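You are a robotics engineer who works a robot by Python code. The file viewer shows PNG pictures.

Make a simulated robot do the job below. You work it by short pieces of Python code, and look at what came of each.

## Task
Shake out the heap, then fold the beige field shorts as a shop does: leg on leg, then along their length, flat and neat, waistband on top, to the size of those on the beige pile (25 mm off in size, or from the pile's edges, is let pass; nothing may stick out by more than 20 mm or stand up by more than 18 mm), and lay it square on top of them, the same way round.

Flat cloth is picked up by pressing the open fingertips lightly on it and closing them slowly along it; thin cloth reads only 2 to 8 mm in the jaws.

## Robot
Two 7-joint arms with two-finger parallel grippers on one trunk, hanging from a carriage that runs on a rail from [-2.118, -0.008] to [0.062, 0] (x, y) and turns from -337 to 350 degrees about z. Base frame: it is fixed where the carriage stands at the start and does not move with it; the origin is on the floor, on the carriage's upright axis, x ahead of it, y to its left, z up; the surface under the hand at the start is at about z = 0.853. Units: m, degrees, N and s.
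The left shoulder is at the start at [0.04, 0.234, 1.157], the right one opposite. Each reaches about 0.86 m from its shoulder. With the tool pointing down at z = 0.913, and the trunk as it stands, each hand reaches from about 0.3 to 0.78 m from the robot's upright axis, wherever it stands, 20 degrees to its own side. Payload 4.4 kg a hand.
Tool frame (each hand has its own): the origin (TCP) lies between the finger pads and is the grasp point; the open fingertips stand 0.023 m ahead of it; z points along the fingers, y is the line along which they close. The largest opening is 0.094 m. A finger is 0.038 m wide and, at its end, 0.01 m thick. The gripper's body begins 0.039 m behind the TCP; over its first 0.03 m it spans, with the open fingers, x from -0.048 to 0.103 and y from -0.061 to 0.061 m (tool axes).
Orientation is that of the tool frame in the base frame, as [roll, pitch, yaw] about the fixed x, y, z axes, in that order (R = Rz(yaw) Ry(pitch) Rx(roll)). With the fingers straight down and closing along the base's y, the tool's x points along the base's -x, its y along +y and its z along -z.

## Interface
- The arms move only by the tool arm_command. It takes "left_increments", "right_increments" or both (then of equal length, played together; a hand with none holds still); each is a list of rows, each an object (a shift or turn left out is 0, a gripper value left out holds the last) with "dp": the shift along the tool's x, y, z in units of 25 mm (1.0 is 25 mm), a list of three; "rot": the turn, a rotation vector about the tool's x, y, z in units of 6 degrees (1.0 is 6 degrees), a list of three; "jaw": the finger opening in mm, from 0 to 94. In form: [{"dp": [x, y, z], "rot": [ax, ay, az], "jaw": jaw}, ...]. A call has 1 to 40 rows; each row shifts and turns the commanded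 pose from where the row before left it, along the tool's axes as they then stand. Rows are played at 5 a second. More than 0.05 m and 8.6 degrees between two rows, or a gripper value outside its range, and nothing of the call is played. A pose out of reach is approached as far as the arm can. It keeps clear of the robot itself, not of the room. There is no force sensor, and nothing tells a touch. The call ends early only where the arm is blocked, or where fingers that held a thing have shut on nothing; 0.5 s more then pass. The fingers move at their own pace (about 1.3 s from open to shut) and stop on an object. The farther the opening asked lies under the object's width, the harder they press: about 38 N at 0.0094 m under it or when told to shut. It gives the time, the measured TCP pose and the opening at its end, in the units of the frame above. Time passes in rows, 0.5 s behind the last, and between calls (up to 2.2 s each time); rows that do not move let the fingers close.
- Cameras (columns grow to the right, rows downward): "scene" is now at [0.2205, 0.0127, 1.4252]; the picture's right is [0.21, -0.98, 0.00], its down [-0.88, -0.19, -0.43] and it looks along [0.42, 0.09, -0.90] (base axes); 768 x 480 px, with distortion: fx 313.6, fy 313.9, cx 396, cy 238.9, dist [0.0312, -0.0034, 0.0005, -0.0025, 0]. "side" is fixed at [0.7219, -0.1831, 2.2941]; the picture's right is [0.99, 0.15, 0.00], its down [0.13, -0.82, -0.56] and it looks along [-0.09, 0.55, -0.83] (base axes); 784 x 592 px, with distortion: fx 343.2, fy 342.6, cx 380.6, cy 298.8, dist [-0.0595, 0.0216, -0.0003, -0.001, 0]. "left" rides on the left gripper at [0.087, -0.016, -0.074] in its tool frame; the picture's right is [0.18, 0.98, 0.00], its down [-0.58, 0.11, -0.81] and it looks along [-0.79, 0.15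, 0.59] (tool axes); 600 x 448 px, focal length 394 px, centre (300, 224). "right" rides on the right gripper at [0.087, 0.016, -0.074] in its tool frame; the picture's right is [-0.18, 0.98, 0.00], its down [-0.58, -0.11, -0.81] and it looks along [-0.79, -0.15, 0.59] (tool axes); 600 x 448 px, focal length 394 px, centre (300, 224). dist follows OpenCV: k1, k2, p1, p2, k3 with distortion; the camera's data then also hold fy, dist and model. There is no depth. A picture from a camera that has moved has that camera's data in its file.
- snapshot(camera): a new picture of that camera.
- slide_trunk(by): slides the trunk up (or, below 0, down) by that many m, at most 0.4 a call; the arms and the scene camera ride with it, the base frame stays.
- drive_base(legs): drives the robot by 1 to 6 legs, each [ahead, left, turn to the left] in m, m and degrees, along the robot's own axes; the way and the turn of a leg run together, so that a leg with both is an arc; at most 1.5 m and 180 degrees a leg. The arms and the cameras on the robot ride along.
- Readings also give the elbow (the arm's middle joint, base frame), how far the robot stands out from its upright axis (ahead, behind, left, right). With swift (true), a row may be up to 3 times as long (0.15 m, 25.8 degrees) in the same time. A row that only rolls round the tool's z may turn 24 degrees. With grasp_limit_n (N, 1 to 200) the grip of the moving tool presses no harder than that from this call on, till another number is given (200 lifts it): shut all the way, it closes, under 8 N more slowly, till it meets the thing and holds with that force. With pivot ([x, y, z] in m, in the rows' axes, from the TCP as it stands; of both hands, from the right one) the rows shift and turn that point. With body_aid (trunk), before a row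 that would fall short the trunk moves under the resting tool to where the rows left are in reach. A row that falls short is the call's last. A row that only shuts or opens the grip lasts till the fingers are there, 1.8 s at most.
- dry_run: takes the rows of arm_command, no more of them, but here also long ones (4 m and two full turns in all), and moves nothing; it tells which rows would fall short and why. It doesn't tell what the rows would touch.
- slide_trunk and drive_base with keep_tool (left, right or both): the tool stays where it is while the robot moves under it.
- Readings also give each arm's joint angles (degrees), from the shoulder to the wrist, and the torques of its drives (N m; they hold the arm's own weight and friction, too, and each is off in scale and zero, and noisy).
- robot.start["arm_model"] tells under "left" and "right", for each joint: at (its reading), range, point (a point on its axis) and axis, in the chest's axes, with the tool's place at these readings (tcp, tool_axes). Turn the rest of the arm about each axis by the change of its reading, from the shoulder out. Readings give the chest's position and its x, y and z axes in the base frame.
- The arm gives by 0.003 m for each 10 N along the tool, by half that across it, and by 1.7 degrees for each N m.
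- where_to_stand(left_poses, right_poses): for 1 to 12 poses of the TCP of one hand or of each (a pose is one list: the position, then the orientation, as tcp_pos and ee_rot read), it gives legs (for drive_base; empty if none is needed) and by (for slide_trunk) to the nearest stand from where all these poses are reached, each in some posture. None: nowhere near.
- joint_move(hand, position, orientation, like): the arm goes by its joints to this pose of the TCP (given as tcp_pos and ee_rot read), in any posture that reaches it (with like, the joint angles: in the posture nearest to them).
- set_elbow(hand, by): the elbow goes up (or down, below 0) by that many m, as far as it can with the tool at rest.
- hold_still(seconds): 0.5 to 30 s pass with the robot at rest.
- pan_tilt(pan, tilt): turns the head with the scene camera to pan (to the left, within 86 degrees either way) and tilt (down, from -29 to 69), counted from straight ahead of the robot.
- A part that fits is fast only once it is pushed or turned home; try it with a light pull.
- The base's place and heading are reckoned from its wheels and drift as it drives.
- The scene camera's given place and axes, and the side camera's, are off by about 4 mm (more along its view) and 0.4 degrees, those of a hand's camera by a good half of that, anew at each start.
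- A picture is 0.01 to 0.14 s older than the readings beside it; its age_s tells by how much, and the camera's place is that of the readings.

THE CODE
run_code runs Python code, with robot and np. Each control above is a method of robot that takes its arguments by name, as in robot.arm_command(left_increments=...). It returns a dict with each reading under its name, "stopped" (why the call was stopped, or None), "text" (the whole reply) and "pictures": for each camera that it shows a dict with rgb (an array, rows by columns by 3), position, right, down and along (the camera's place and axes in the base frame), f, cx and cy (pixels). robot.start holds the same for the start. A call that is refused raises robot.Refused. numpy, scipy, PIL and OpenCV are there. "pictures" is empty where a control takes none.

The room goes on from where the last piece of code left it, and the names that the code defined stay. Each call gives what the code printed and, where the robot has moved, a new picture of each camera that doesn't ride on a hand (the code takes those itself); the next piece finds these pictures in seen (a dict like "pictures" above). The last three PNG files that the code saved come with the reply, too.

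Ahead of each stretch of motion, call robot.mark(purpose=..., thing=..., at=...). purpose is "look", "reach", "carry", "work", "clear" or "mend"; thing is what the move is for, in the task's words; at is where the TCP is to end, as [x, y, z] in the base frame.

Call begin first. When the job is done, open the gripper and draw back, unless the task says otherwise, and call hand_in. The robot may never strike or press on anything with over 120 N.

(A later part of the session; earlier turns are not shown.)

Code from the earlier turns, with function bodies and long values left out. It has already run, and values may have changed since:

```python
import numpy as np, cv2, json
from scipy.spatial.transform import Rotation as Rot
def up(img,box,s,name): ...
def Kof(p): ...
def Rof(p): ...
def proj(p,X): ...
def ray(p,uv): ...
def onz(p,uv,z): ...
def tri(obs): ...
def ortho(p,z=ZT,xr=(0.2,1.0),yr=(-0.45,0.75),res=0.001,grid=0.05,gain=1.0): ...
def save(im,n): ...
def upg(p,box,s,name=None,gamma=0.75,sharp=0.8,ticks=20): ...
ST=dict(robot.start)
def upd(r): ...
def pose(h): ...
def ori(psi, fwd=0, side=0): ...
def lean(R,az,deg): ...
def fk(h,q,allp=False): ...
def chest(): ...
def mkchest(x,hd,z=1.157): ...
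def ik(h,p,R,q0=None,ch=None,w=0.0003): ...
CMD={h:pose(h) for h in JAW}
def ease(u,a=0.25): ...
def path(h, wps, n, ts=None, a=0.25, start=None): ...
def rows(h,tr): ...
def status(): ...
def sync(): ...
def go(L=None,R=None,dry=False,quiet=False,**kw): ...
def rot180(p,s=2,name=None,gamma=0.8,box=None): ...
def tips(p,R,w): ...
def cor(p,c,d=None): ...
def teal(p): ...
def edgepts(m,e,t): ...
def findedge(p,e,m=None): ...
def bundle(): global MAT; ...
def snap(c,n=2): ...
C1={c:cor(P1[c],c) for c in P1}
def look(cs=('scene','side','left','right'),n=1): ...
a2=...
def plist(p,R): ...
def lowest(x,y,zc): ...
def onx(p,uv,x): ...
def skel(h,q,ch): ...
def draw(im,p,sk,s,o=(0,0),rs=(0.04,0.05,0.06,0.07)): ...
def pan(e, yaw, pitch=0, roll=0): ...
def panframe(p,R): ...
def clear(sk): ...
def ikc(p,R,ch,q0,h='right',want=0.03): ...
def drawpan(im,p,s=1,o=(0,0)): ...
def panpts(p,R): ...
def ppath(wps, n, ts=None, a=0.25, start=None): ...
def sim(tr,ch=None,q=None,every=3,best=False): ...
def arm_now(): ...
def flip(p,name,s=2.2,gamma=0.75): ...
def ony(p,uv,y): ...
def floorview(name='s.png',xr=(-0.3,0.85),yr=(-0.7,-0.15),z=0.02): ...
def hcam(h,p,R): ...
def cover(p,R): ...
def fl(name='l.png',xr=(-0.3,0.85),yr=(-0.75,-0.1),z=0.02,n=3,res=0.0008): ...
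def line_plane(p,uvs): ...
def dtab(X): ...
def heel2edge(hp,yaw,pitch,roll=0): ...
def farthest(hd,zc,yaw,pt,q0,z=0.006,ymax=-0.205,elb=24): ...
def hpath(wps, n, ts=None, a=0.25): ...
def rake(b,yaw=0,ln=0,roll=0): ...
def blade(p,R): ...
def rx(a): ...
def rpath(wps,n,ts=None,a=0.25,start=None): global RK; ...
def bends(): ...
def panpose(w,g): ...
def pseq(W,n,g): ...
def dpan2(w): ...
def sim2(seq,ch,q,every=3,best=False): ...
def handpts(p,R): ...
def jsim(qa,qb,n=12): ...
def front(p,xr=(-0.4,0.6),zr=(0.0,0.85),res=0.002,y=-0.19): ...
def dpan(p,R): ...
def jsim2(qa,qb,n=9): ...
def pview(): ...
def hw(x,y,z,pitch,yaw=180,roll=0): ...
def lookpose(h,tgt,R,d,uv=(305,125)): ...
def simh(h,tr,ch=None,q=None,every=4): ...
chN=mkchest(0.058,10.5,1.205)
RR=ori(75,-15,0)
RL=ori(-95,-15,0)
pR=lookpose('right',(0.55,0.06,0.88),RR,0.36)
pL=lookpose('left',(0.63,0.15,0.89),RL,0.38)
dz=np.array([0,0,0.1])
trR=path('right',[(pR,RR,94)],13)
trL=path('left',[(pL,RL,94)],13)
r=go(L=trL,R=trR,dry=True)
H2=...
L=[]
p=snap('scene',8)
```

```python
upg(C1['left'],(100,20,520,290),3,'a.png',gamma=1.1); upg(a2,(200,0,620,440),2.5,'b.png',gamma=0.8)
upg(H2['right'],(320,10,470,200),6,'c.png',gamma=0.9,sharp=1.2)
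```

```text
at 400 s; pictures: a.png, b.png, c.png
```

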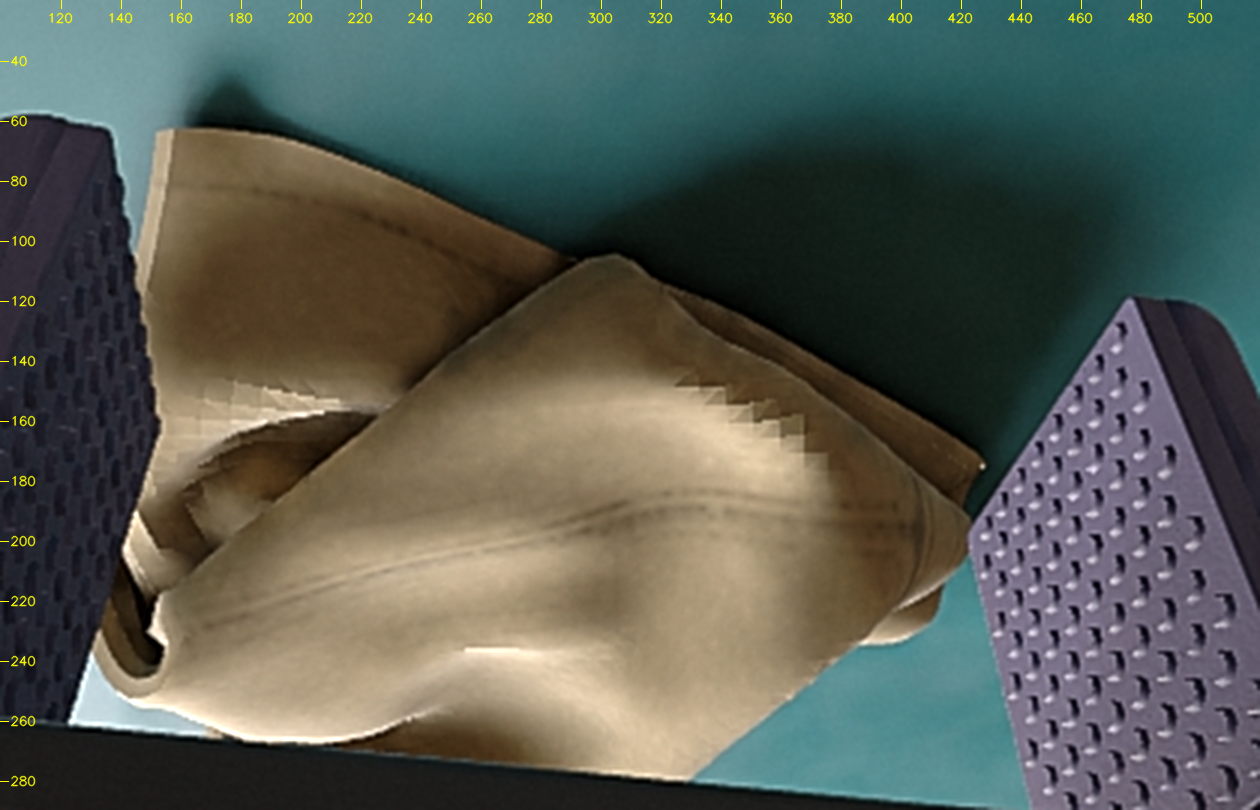

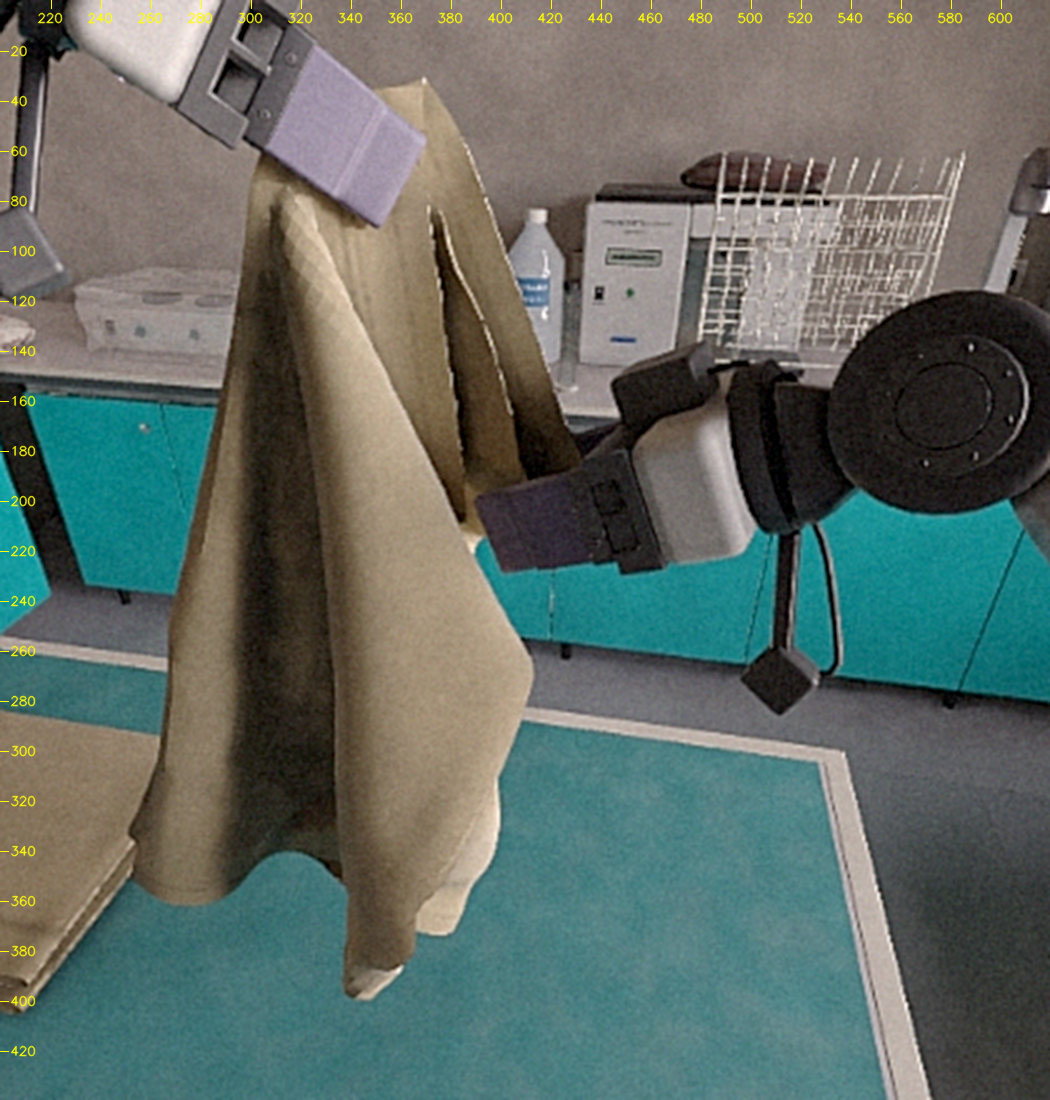

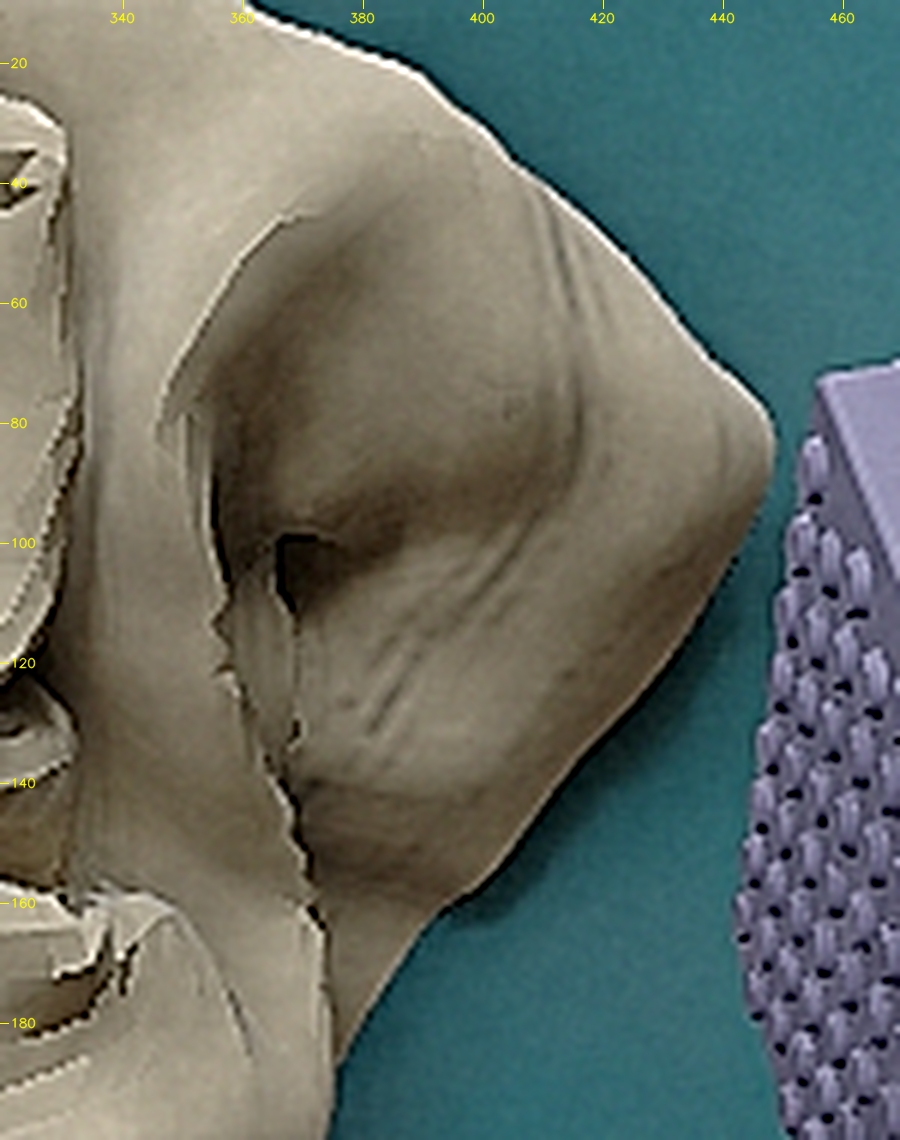

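```python
p=snap('scene',8); H2['scene']=p
upg(p,(355,205,480,300),8,'a.png',gamma=0.85,sharp=1.0,ticks=10)
upg(H2['left'],(130,35,290,245),5,'b.png',gamma=0.8,sharp=1.0)
for uv in [(448,85),(416,70),(405,100),(383,128),(385,147),(398,157),(370,100),(358,100),(372,160)]:
    print(uv,[ (z,np.round(onz(H2['right'],[uv],z)[0][:2],3).tolist(),np.round(proj(p,onz(H2['right'],[uv],z))[0]).tolist(),np.round(proj(H2['left'],onz(H2['right'],[uv],z))[0]).tolist()) for z in (0.86,0.88,0.90)])
```

```text
(448, 85) [(0.86, [0.425, 0.086], [398.0, 289.0], [106.0, 157.0]), (0.88, [0.428, 0.077], [403.0, 287.0], [104.0, 175.0]), (0.9, [0.431, 0.068], [408.0, 284.0], [102.0, 194.0])]
(416, 70) [(0.86, [0.447, 0.062], [412.0, 282.0], [131.0, 178.0]), (0.88, [0.448, 0.055], [417.0, 280.0], [129.0, 194.0]), (0.9, [0.45, 0.047], [422.0, 277.0], [126.0, 212.0])]
(405, 100) [(0.86, [0.462, 0.084], [404.0, 272.0], [143.0, 161.0]), (0.88, [0.463, 0.075], [409.0, 270.0], [140.0, 179.0]), (0.9, [0.464, 0.066], [414.0, 268.0], [137.0, 197.0])]
(383, 128) [(0.86, [0.488, 0.102], [399.0, 259.0], [166.0, 147.0]), (0.88, [0.487, 0.092], [404.0, 257.0], [163.0, 166.0]), (0.9, [0.487, 0.082], [409.0, 255.0], [158.0, 185.0])]
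(385, 147) [(0.86, [0.493, 0.121], [390.0, 254.0], [168.0, 130.0]), (0.88, [0.492, 0.11], [395.0, 253.0], [164.0, 150.0]), (0.9, [0.491, 0.099], [401.0, 251.0], [160.0, 170.0])]
(398, 157) [(0.86, [0.484, 0.137], [382.0, 256.0], [158.0, 115.0]), (0.88, [0.484, 0.125], [387.0, 254.0], [154.0, 135.0]), (0.9, [0.483, 0.113], [393.0, 252.0], [150.0, 157.0])]
(370, 100) [(0.86, [0.49, 0.071], [413.0, 261.0], [172.0, 173.0]), (0.88, [0.49, 0.063], [418.0, 259.0], [168.0, 190.0]), (0.9, [0.489, 0.055], [422.0, 257.0], [164.0, 207.0])]
(358, 100) [(0.86, [0.5, 0.067], [417.0, 258.0], [182.0, 177.0]), (0.88, [0.499, 0.059], [421.0, 256.0], [177.0, 193.0]), (0.9, [0.497, 0.051], [425.0, 254.0], [173.0, 211.0])]
(372, 160) [(0.86, [0.509, 0.13], [388.0, 246.0], [184.0, 123.0]), (0.88, [0.507, 0.118], [393.0, 245.0], [179.0, 143.0]), (0.9, [0.505, 0.107], [399.0, 243.0], [174.0, 164.0])]
at 400 s; pictures: a.png, b.png
```

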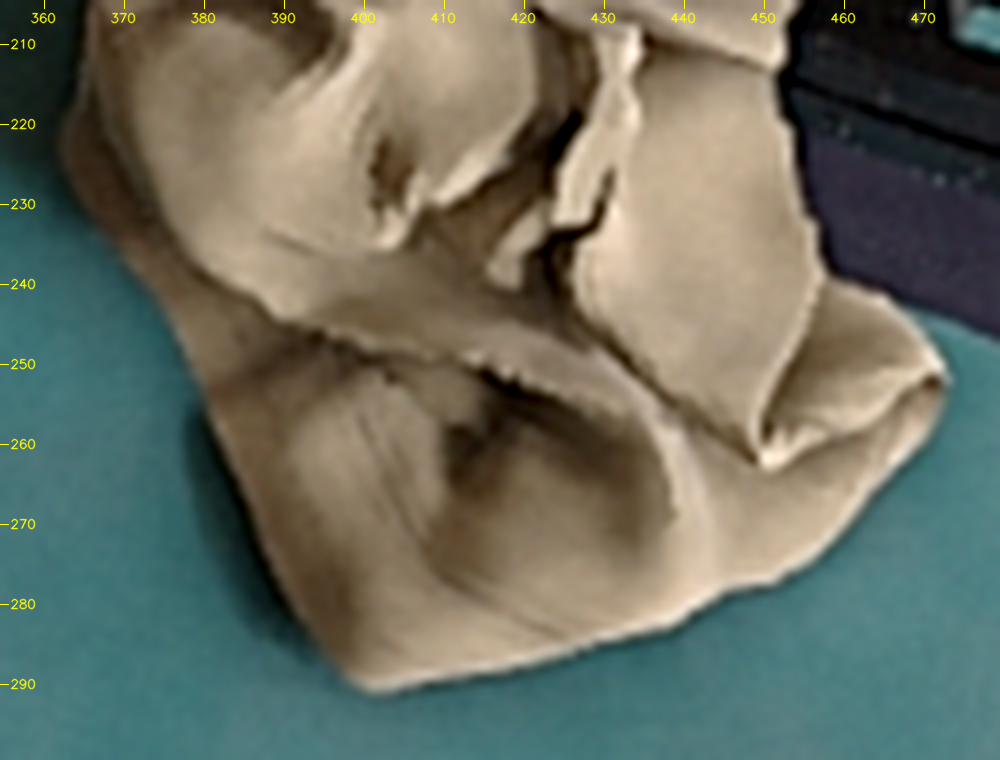

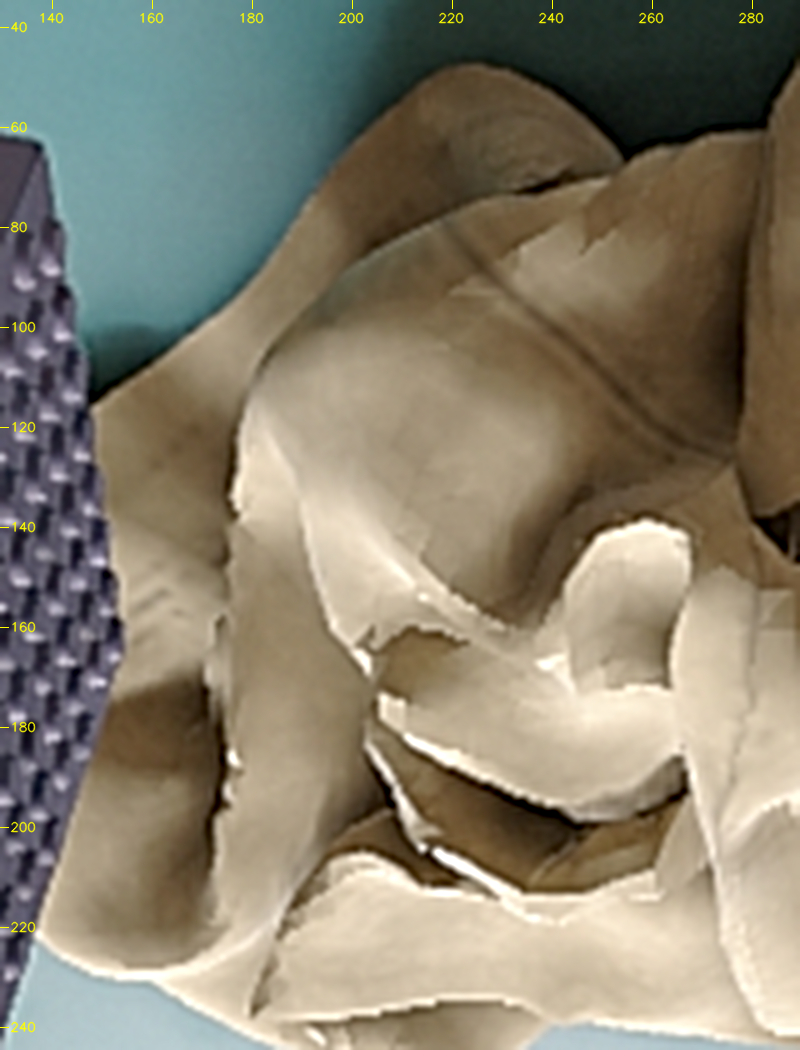

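```python
G=np.array([0.468,0.097,0.8785]); RG=ori(22,0,0)
trR=path('right',[(G+[0,0,0.09],RG,72),(G+[0,0,0.035],RG,72)],14,ts=[9,13])
RL2=ori(-105,35,0); pL2=np.array([0.60,0.42,1.20])
trL=path('left',[(pL2,RL2,94)],14); simh('left',trL,every=13); simh('right',trR,every=13)
r=go(L=trL,R=trR,dry=True)
if 'every row' in r['text']:
    robot.mark(purpose='reach',thing='beige field shorts',at=[float(v) for v in G])
    go(L=trL,R=trR); p=snap('right',3); im=upg(p,(0,0,600,300),2.5,gamma=1.0)
    for s_ in (-1,1):
        F=np.array([G+RG.apply([a,s_*b,0.023]) for a,b in[(-.019,.036),(.019,.036),(.019,.046),(-.019,.046)]]); cv2.polylines(im,[((proj(p,F)+0.5)*2.5).astype(np.int32)],True,(255,0,0),1,cv2.LINE_AA)
    save(im,'a.png')
```

```text
l 0 [0.6  0.24 1.14] [ 117   22 -116   86  106  -87  -49] err 0 0.0 elb [0.35 0.41 1.35]
l 13 [0.6  0.42 1.2 ] [ 111   40 -109   58  141  -99  -96] err 0 0.0 elb [0.3  0.51 1.3 ]
r 0 [ 0.51 -0.01  1.11] [ 110   25 -104  109  110  -94   17] err 0 0.0 elb [ 0.49 -0.29  1.32]
r 13 [0.47 0.1  0.91] [  89   12 -111  105   84  -70   83] err 0 0.0 elb [ 0.52 -0.21  1.19]
left 14 rows; max step mm 18.0 deg 4.9
right 14 rows; max step mm 30.1 deg 7.6
every row is in reach
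left [0.5999 0.4199 1.1989] err [-0.1 -0.1 -1.1] mm 0.1 deg; grip 0.093 q [106.9, 41.3, -101.0, 58.1, 135.9, -100.9, -93.6] tq [24.46, -2.37, 6.8, -1.23, 0.63, -0.14, 0.07] elbow [0.3, 0.511, 1.287]
right [0.4678 0.0961 0.9131] err [-0.2 -0.9 -0.4] mm 0.2 deg; grip 0.0727 q [94.1, 10.5, -116.3, 105.6, 86.9, -64.3, 83.3] tq [18.27, -0.86, 7.81, 0.63, 0.05, 0.16, -0.22] elbow [0.516, -0.194, 1.218]
t 404.3 chest [0.0589, 0.0001, 1.2048] [0.0574, 0.0017, 10.6] stopped None
at 404 s; pictures: scene, side, a.png
```

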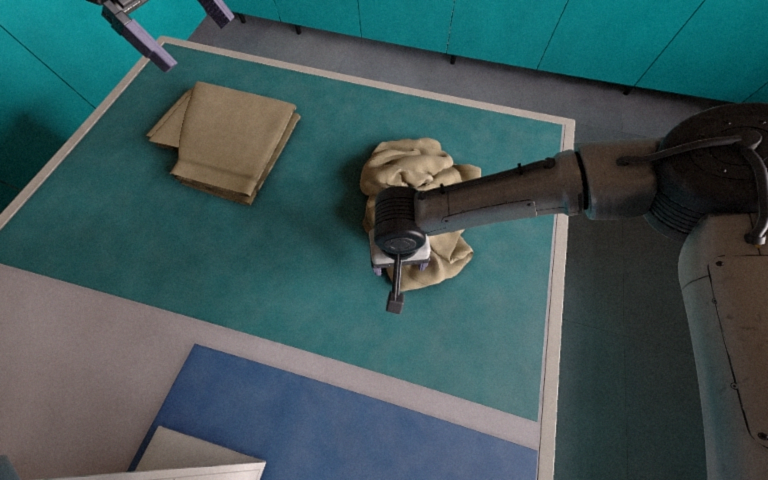

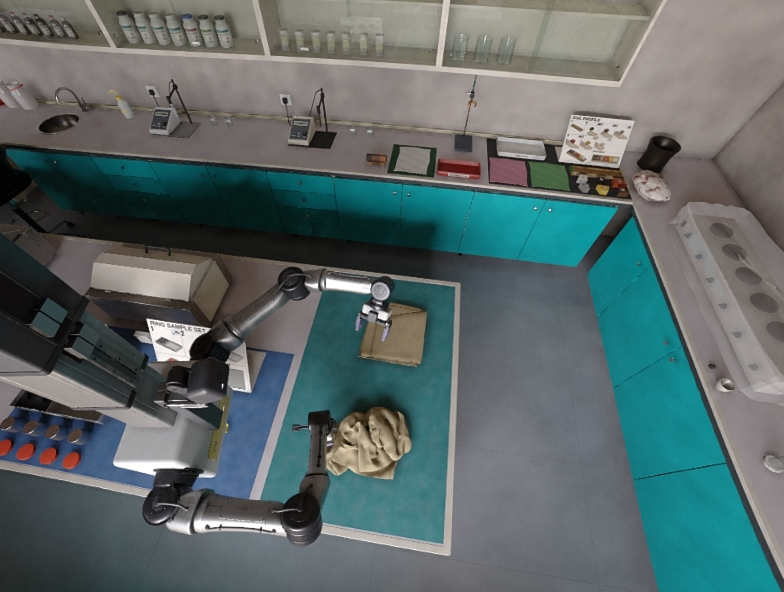

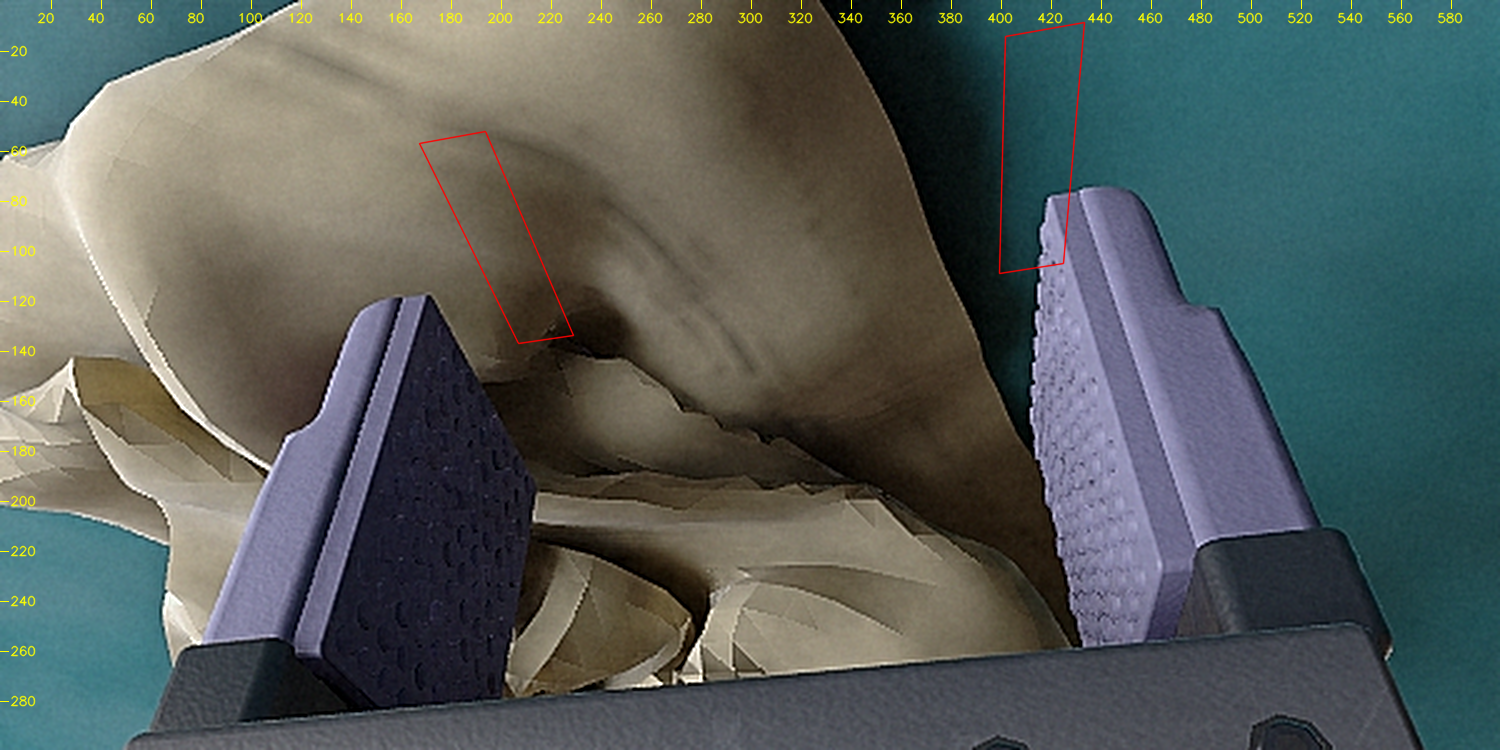

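```python
G=np.array([0.468,0.097,0.8795])
tr=path('right',[(G,RG,72)],4)+[(G,RG,j) for j in (58,44,30,16)]+[(G,RG,0.)]
go(R=tr)
robot.mark(purpose='work',thing='beige field shorts (shake out)',at=[0.55,0.11,1.40])
tr=path('right',[(G+[0.02,0,0.07],RG,0),((0.53,0.10,1.08),ori(22,10,0),0)],9); go(R=tr)
p=snap('right',2); save(p['rgb'],'a.png')
```

```text
left [0.6003 0.42   1.1992] err [ 0.3  0.  -0.8] mm 0.1 deg; grip 0.093 q [106.9, 41.3, -101.0, 58.1, 135.9, -100.9, -93.6] tq [24.61, -2.22, 7.02, -0.47, 0.63, -0.18, 0.15] elbow [0.3, 0.511, 1.287]
right [0.4692 0.0966 0.8819] err [ 1.2 -0.4  2.4] mm 0.1 deg; grip 0.0048 q [90.7, 9.7, -117.8, 103.2, 84.1, -63.0, 83.2] tq [15.94, -1.8, 6.23, 1.11, -0.13, 0.32, -0.17] elbow [0.515, -0.19, 1.195]
t 409.4 chest [0.0594, 0.0003, 1.2048] [0.0574, 0.0017, 10.6] stopped None
left [0.5998 0.42   1.199 ] err [-0.2  0.  -1. ] mm 0.1 deg; grip 0.093 q [106.9, 41.3, -101.0, 58.1, 135.9, -100.9, -93.6] tq [24.97, -2.32, 7.24, -0.58, 0.6, -0.15, 0.12] elbow [0.3, 0.511, 1.287]
right [0.5299 0.0993 1.0809] err [-0.1 -0.7  0.9] mm 0.1 deg; grip 0.0046 q [108.7, 15.7, -106.2, 104.5, 95.3, -72.6, 75.5] tq [18.51, -0.45, 8.65, -1.56, -0.38, 0.28, -0.13] elbow [0.5, -0.23, 1.315]
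t 411.8 chest [0.0589, 0.0003, 1.2045] [0.0574, 0.0017, 10.6] stopped None
at 413 s; pictures: scene, side, a.png
```

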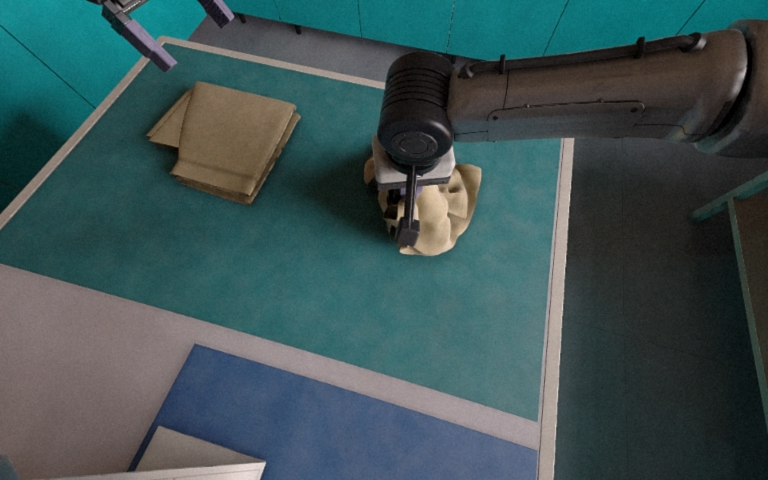

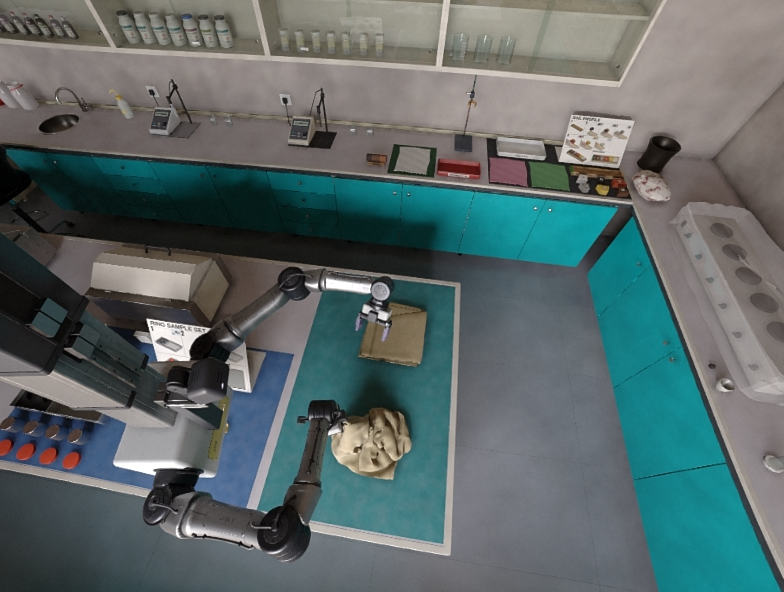

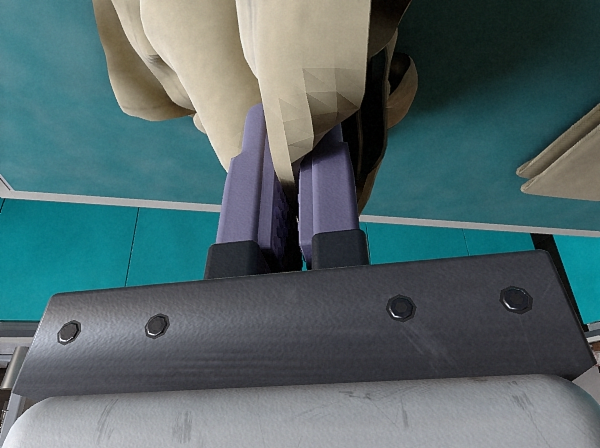

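```python
tr=path('right',[((0.58,0.11,1.25),ori(35,25,0),0),((0.61,0.12,1.41),ori(48,45,0),0)],16); simh('right',tr,every=5); r=go(R=tr,dry=True)
if 'every row' in r['text']:
    go(R=tr); upd(robot.pan_tilt(pan=2,tilt=35))
    K1=look(('scene','side','left','right'),3); upg(K1['scene'],(220,0,580,440),2.4,'a.png',gamma=0.8); save(np.hstack([K1['left']['rgb'],K1['right']['rgb']]),'b.png')
```

```text
r 0 [0.53 0.1  1.08] [ 109   16 -106  104   95  -73   75] err 0 0.0 elb [ 0.5  -0.23  1.32]
r 5 [0.56 0.11 1.19] [112  18 -95 100  93 -79  62] err 0 0.0 elb [ 0.49 -0.25  1.34]
r 10 [0.6  0.11 1.33] [116  19 -84  90  92 -79  44] err 0 0.0 elb [ 0.48 -0.26  1.37]
r 15 [0.61 0.12 1.41] [118  18 -77  83  91 -76  33] err 0 0.0 elb [ 0.47 -0.25  1.38]
right 16 rows; max step mm 28.4 deg 4.1
every row is in reach
left [0.5998 0.4199 1.1989] err [-0.2 -0.1 -1.1] mm 0.1 deg; grip 0.093 q [106.9, 41.3, -101.0, 58.1, 135.9, -100.9, -93.6] tq [24.11, -1.95, 7.02, -0.72, 0.56, -0.21, 0.1] elbow [0.3, 0.511, 1.287]
right [0.6092 0.1185 1.4106] err [-0.8 -1.5  0.6] mm 0.4 deg; grip 0.0046 q [123.7, 19.6, -85.6, 83.1, 96.9, -69.4, 33.1] tq [18.6, 0.12, 8.43, -3.73, -0.77, 0.87, -0.21] elbow [0.455, -0.262, 1.408]
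t 416.3 chest [0.0588, 0.0003, 1.2045] [0.0574, 0.0017, 10.6] stopped None
at 423 s; pictures: scene, side, a.png, b.png
```

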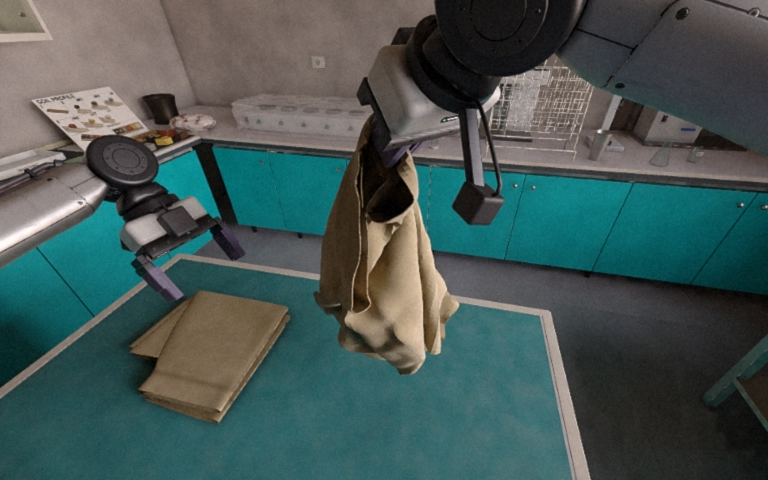

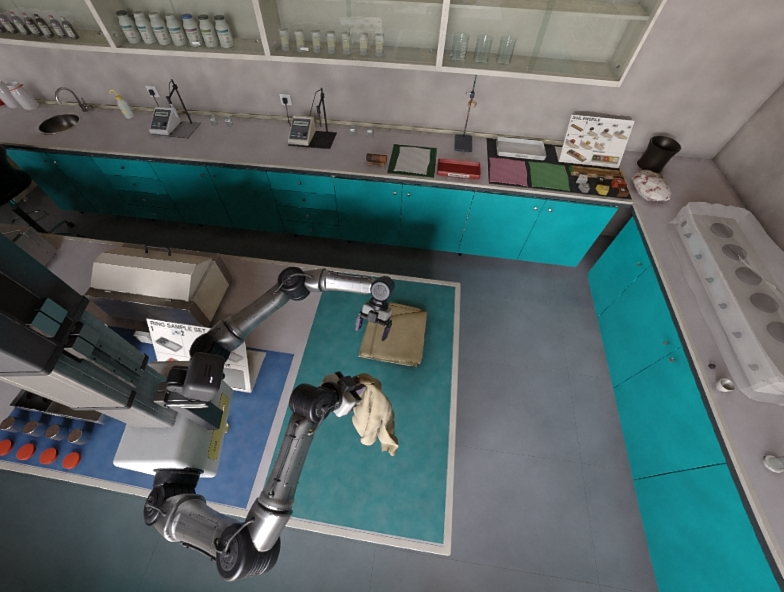

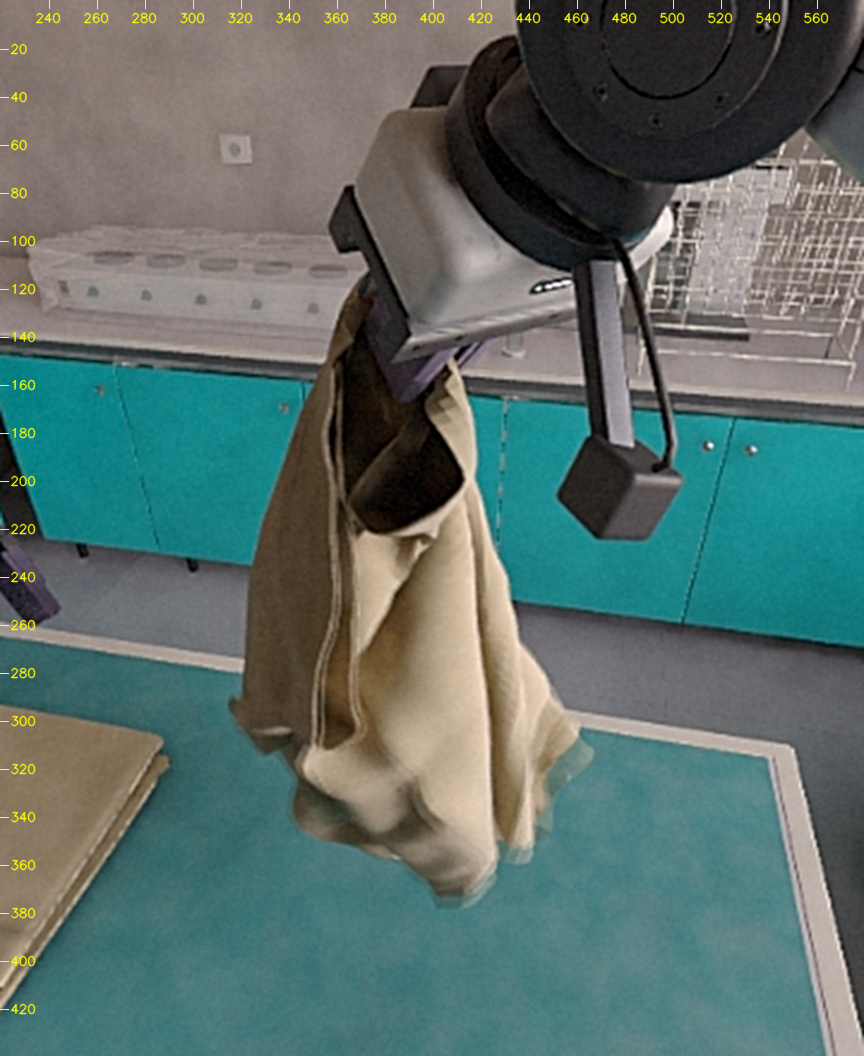

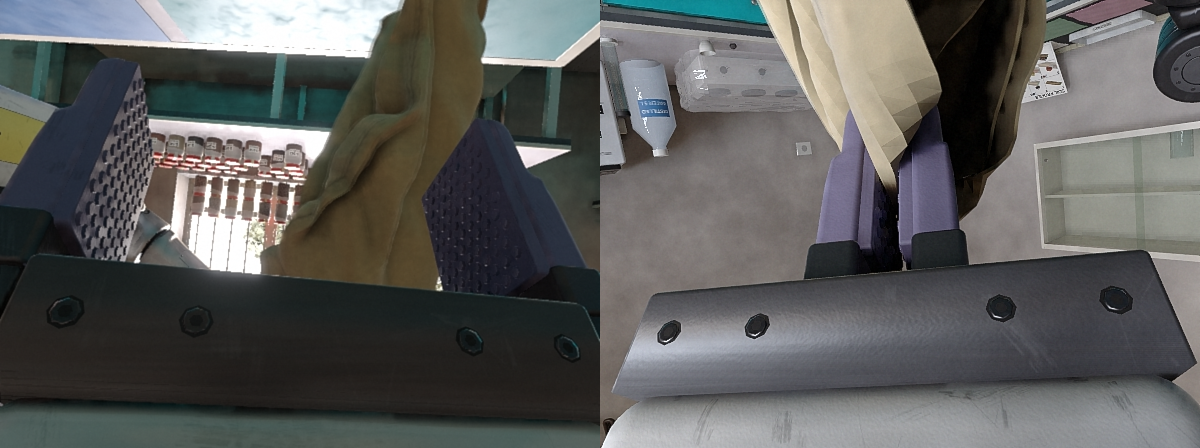

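```python
K1=look(('scene','side','left'),1); upg(K1['scene'],(290,100,480,390),4,'a.png',gamma=0.75)
q=dict(K1['left']); q['rgb']=np.ascontiguousarray(K1['left']['rgb']); upg(q,(230,0,530,300),3,'b.png',gamma=0.6); upg(K1['side'],(310,360,420,470),8,'c.png',gamma=1.2)
```

```text
at 423 s; pictures: a.png, b.png, c.png
```

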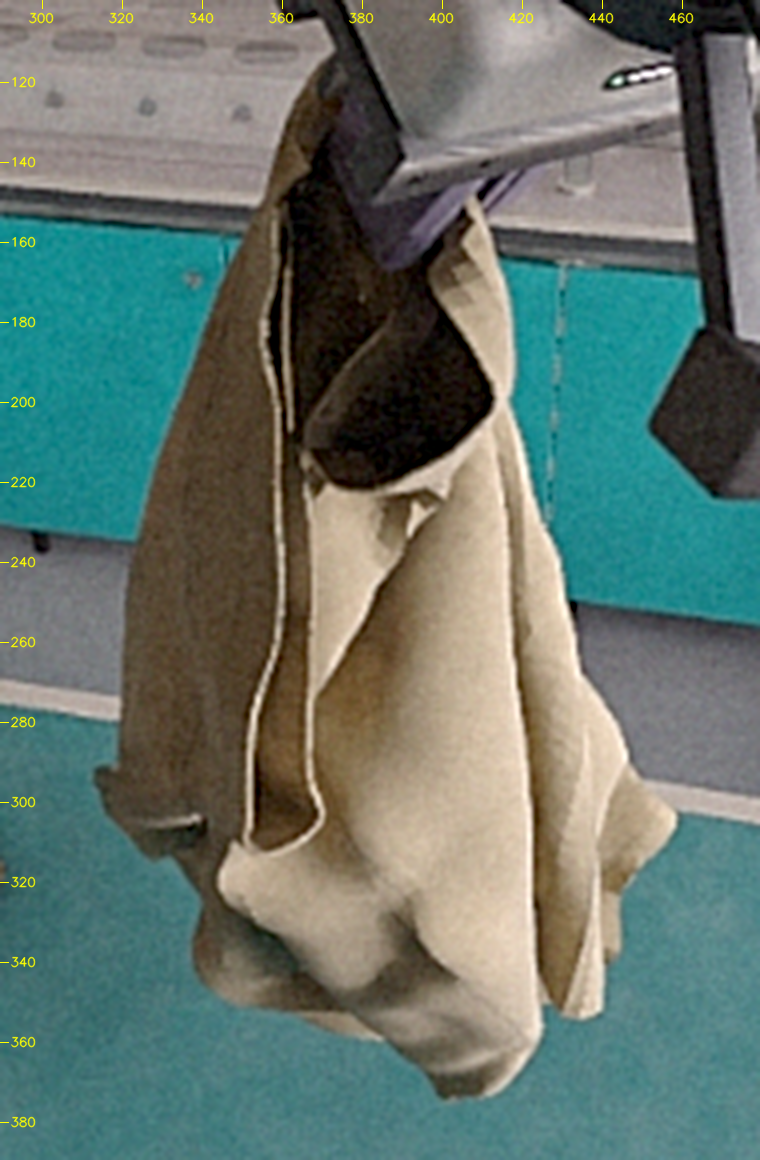

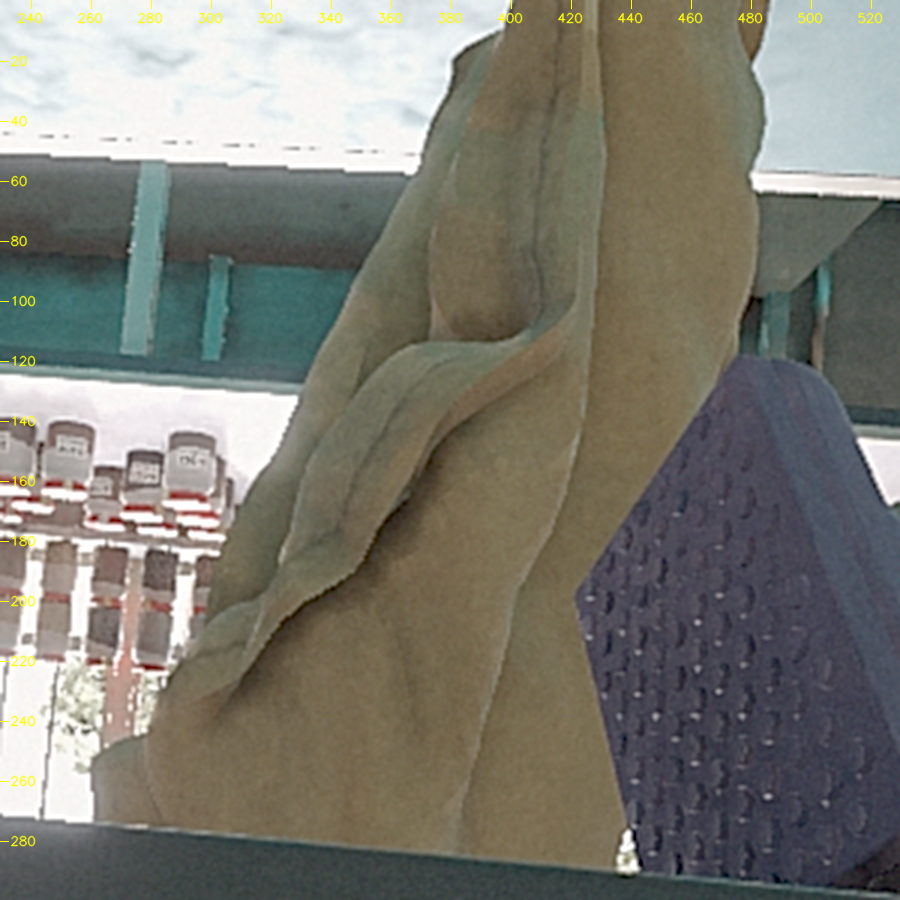

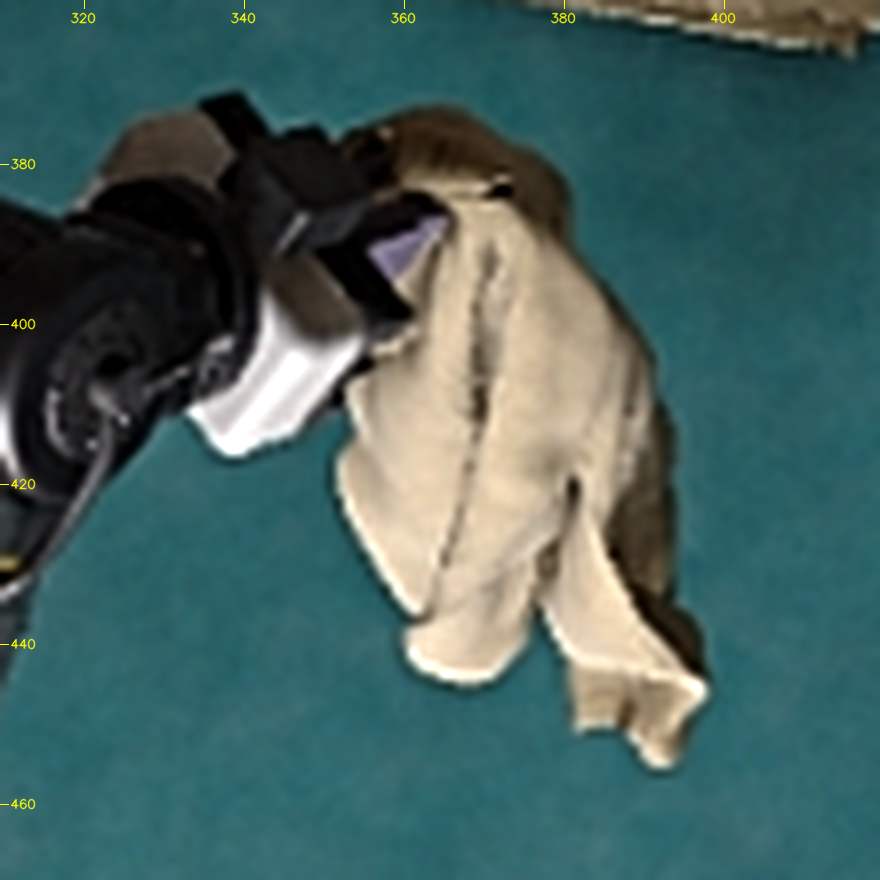

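```python
def epi(pa,uva,pb,ds=(0.25,0.3,0.35,0.4,0.45,0.5,0.55)):
    d=ray(pa,[uva])[0]; d=d/np.linalg.norm(d); X=pa['position']+np.outer(ds,d); return [(float(s),np.round(x,3).tolist(),np.round(u).astype(int).tolist()) for s,x,u in zip(ds,X,proj(pb,X))]
for uv in [(352,311),(345,320),(314,292),(338,305),(405,372),(458,305),(360,145)]:
    print(uv); 
    for t in epi(K1['scene'],uv,K1['left'],(0.35,0.4,0.45,0.5,0.55,0.6)): print('   ',t, np.round(proj(K1['side'],np.array([t[1]]))[0]))
```

```text
(352, 311)
    (0.35, [0.518, 0.147, 1.252], [246, 272]) [331. 392.]
    (0.4, [0.549, 0.161, 1.215], [278, 239]) [343. 393.]
    (0.45, [0.579, 0.175, 1.178], [312, 202]) [354. 394.]
    (0.5, [0.61, 0.189, 1.142], [350, 162]) [364. 395.]
    (0.55, [0.641, 0.203, 1.105], [392, 117]) [374. 396.]
    (0.6, [0.671, 0.217, 1.068], [438, 68]) [383. 397.]
(345, 320)
    (0.35, [0.509, 0.152, 1.247], [236, 266]) [329. 391.]
    (0.4, [0.538, 0.167, 1.209], [267, 231]) [340. 392.]
    (0.45, [0.568, 0.181, 1.172], [300, 192]) [351. 393.]
    (0.5, [0.597, 0.196, 1.134], [336, 150]) [361. 393.]
    (0.55, [0.626, 0.211, 1.096], [377, 103]) [370. 394.]
    (0.6, [0.656, 0.225, 1.059], [422, 51]) [379. 395.]
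(314, 292)
    (0.35, [0.518, 0.188, 1.272], [232, 298]) [333. 377.]
    (0.4, [0.549, 0.207, 1.238], [266, 265]) [345. 377.]
    (0.45, [0.579, 0.227, 1.203], [304, 227]) [356. 377.]
    (0.5, [0.61, 0.247, 1.169], [348, 184]) [367. 376.]
    (0.55, [0.641, 0.267, 1.135], [400, 133]) [377. 376.]
    (0.6, [0.672, 0.287, 1.101], [461, 73]) [386. 375.]
(338, 305)
    (0.35, [0.518, 0.162, 1.258], [241, 280]) [332. 387.]
    (0.4, [0.548, 0.178, 1.222], [273, 246]) [343. 387.]
    (0.45, [0.579, 0.194, 1.186], [309, 209]) [355. 388.]
    (0.5, [0.61, 0.21, 1.15], [349, 167]) [365. 388.]
    (0.55, [0.64, 0.227, 1.114], [394, 120]) [375. 389.]
    (0.6, [0.671, 0.243, 1.078], [445, 67]) [384. 389.]
(405, 372)
    (0.35, [0.485, 0.082, 1.214], [236, 231]) [317. 415.]
    (0.4, [0.511, 0.086, 1.171], [261, 197]) [328. 418.]
    (0.45, [0.537, 0.091, 1.129], [286, 162]) [337. 421.]
    (0.5, [0.563, 0.095, 1.086], [312, 126]) [346. 425.]
    (0.55, [0.589, 0.1, 1.044], [339, 88]) [355. 428.]
    (0.6, [0.615, 0.104, 1.001], [367, 50]) [363. 430.]
(458, 305)
    (0.35, [0.545, 0.037, 1.259], [288, 272]) [331. 429.]
    (0.4, [0.58, 0.035, 1.223], [318, 247]) [344. 434.]
    (0.45, [0.615, 0.033, 1.187], [349, 221]) [356. 440.]
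    (0.5, [0.649, 0.031, 1.151], [379, 196]) [367. 444.]
    (0.55, [0.684, 0.029, 1.115], [410, 170]) [378. 449.]
    (0.6, [0.719, 0.028, 1.079], [441, 144]) [388. 453.]
(360, 145)
    (0.35, [0.616, 0.16, 1.399], [328, 444]) [361. 375.]
    (0.4, [0.661, 0.175, 1.383], [380, 443]) [378. 375.]
    (0.45, [0.705, 0.191, 1.367], [439, 442]) [394. 374.]
    (0.5, [0.75, 0.207, 1.351], [505, 441]) [410. 373.]
    (0.55, [0.795, 0.223, 1.335], [581, 440]) [425. 372.]
    (0.6, [0.839, 0.238, 1.32], [669, 439]) [440. 371.]
at 423 s; pictures: none, as the robot has not moved
```

```python
ch=chest(); qR=np.array(ST['right_joint angles']); qL=np.array(ST['left_joint angles'])
for dl in (-45,-60,-75):
  for pr_ in ([0.66,0.06,1.36],):
    Rr=ori(48+dl,35,0); tr=path('right',[(pr_,Rr,0)],8); q=qR
    for p,R,_ in tr: q,e1,e2=ik('right',p,R,q,ch)
    sk=skel('right',q,ch); print(dl,'R',np.round(q).astype(int),'%.0f'%(e1*1000),np.round(sk[3],2),np.round(sk[5],2))
    c_=np.array(pr_)+Rot.from_euler('z',dl,degrees=True).apply([-0.065,0.04,0])+[0,0,-0.17]
    for hd in (50+dl,35+dl):
        Rl=ori(hd,72,0); tr=path('left',[(c_-0.1*Rl.apply([0,0,1]),Rl,60),(c_,Rl,60)],12); q=qL
        for p,R,_ in tr: q,e1,e2=ik('left',p,R,q,ch)
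        sk=skel('left',q,ch); print('    L',hd,np.round(c_,2),np.round(q).astype(int),'%.0f'%(e1*1000),np.round(sk[3],2),np.round(sk[5],2))
```

```text
-45 R [126  16 -97  78  91 -87  68] 0 [ 0.45 -0.24  1.42] [0.57 0.06 1.49]
    L 5 [0.64 0.13 1.19] [ 107   23 -104  111   28  -76   98] 0 [0.37 0.42 1.3 ] [0.49 0.12 1.24]
    L -10 [0.64 0.13 1.19] [ 94  30 -88 112  25 -64  78] 0 [0.36 0.46 1.23] [0.49 0.16 1.24]
-60 R [ 128   12 -102   74   92  -92   80] 0 [ 0.44 -0.22  1.43] [0.57 0.08 1.49]
    L -10 [0.66 0.14 1.19] [ 93  29 -88 108  26 -61  76] 0 [0.36 0.45 1.22] [0.51 0.16 1.24]
    L -25 [0.66 0.14 1.19] [ 93  34 -89 107  34 -42  65] 0 [0.35 0.48 1.22] [0.52 0.2  1.24]
-75 R [ 130    7 -107   68   95  -97   90] 0 [ 0.43 -0.19  1.44] [0.58 0.1  1.49]
    L -25 [0.68 0.13 1.19] [ 93  31 -88 102  35 -40  63] 0 [0.35 0.47 1.22] [0.54 0.2  1.24]
    L -40 [0.68 0.13 1.19] [100  33 -98  98  57 -19  43] 0 [0.34 0.47 1.26] [0.56 0.23 1.24]
at 423 s; pictures: none, as the robot has not moved
```

```python
PR=np.array([0.665,0.08,1.335]); RRh=ori(-4,38,0)
trR=path('right',[(PR,RRh,0)],18)
c_=PR+Rot.from_euler('z',-52,degrees=True).apply([-0.065,0.04,0])+[0,0,-0.17]; Rl=ori(-8,72,0); print(c_)
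pre=c_-0.125*Rl.apply([0,0,1])
trL=path('left',[((0.53,0.31,1.20),ori(-55,55,0),80),(pre,Rl,70)],18); simh('left',trL,every=4); r=go(L=trL,R=trR,dry=True)
if 'every row' in r['text']:
    robot.mark(purpose='reach',thing='waistband end of the shorts',at=[float(v) for v in c_])
    go(L=trL,R=trR); K2=look(('scene','side','left'),1); K2=look(('scene','side','left'),1)
    upg(K2['scene'],(260,100,520,420),3.2,'a.png',gamma=0.75); upg(K2['left'],(0,0,600,300),2.4,'b.png',gamma=0.7)
```

```text
[0.65650243 0.15584716 1.165     ]
l 0 [0.6  0.42 1.2 ] [ 107   42 -101   59  136 -100  -93] err 0 0.0 elb [0.3  0.51 1.29]
l 4 [0.56 0.38 1.2 ] [105  55 -94  84 136 -80 -68] err 0 0.0 elb [0.23 0.56 1.26]
l 8 [0.53 0.31 1.2 ] [ 114   63 -106  110  128  -43  -33] err 0 0.0 elb [0.17 0.59 1.28]
l 12 [0.53 0.24 1.2 ] [ 119   56 -112  130   47  -35   65] err 0 0.0 elb [0.21 0.56 1.31]
l 16 [0.54 0.18 1.2 ] [ 108   41 -100  133   28  -69   92] err 0 0.0 elb [0.3  0.51 1.29]
l 17 [0.54 0.17 1.2 ] [ 108   40 -100  133   27  -71   92] err 0 0.0 elb [0.3  0.51 1.29]
left 18 rows; max step mm 21.6 deg 7.7
right 18 rows; max step mm 7.5 deg 3.9
every row is in reach
left [0.5381 0.1724 1.203 ] err [-0.7  0.  -0.6] mm 0.2 deg; grip 0.0701 q [108.4, 40.5, -100.8, 133.5, 27.2, -70.6, 93.1] tq [19.15, -0.16, 7.07, -0.85, -0.79, -0.22, 0.06] elbow [0.301, 0.507, 1.295]
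right [0.6644 0.0786 1.3352] err [-0.6 -1.4  0.2] mm 0.3 deg; grip 0.0045 q [127.1, 12.4, -103.4, 78.0, 89.2, -84.8, 77.7] tq [19.24, 0.7, 7.46, -5.51, -1.09, 0.25, -0.09] elbow [0.447, -0.217, 1.424]
t 427.0 chest [0.0588, 0.0001, 1.2046] [0.0573, 0.0017, 10.6] stopped None
at 428 s; pictures: scene, side, a.png, b.png
```

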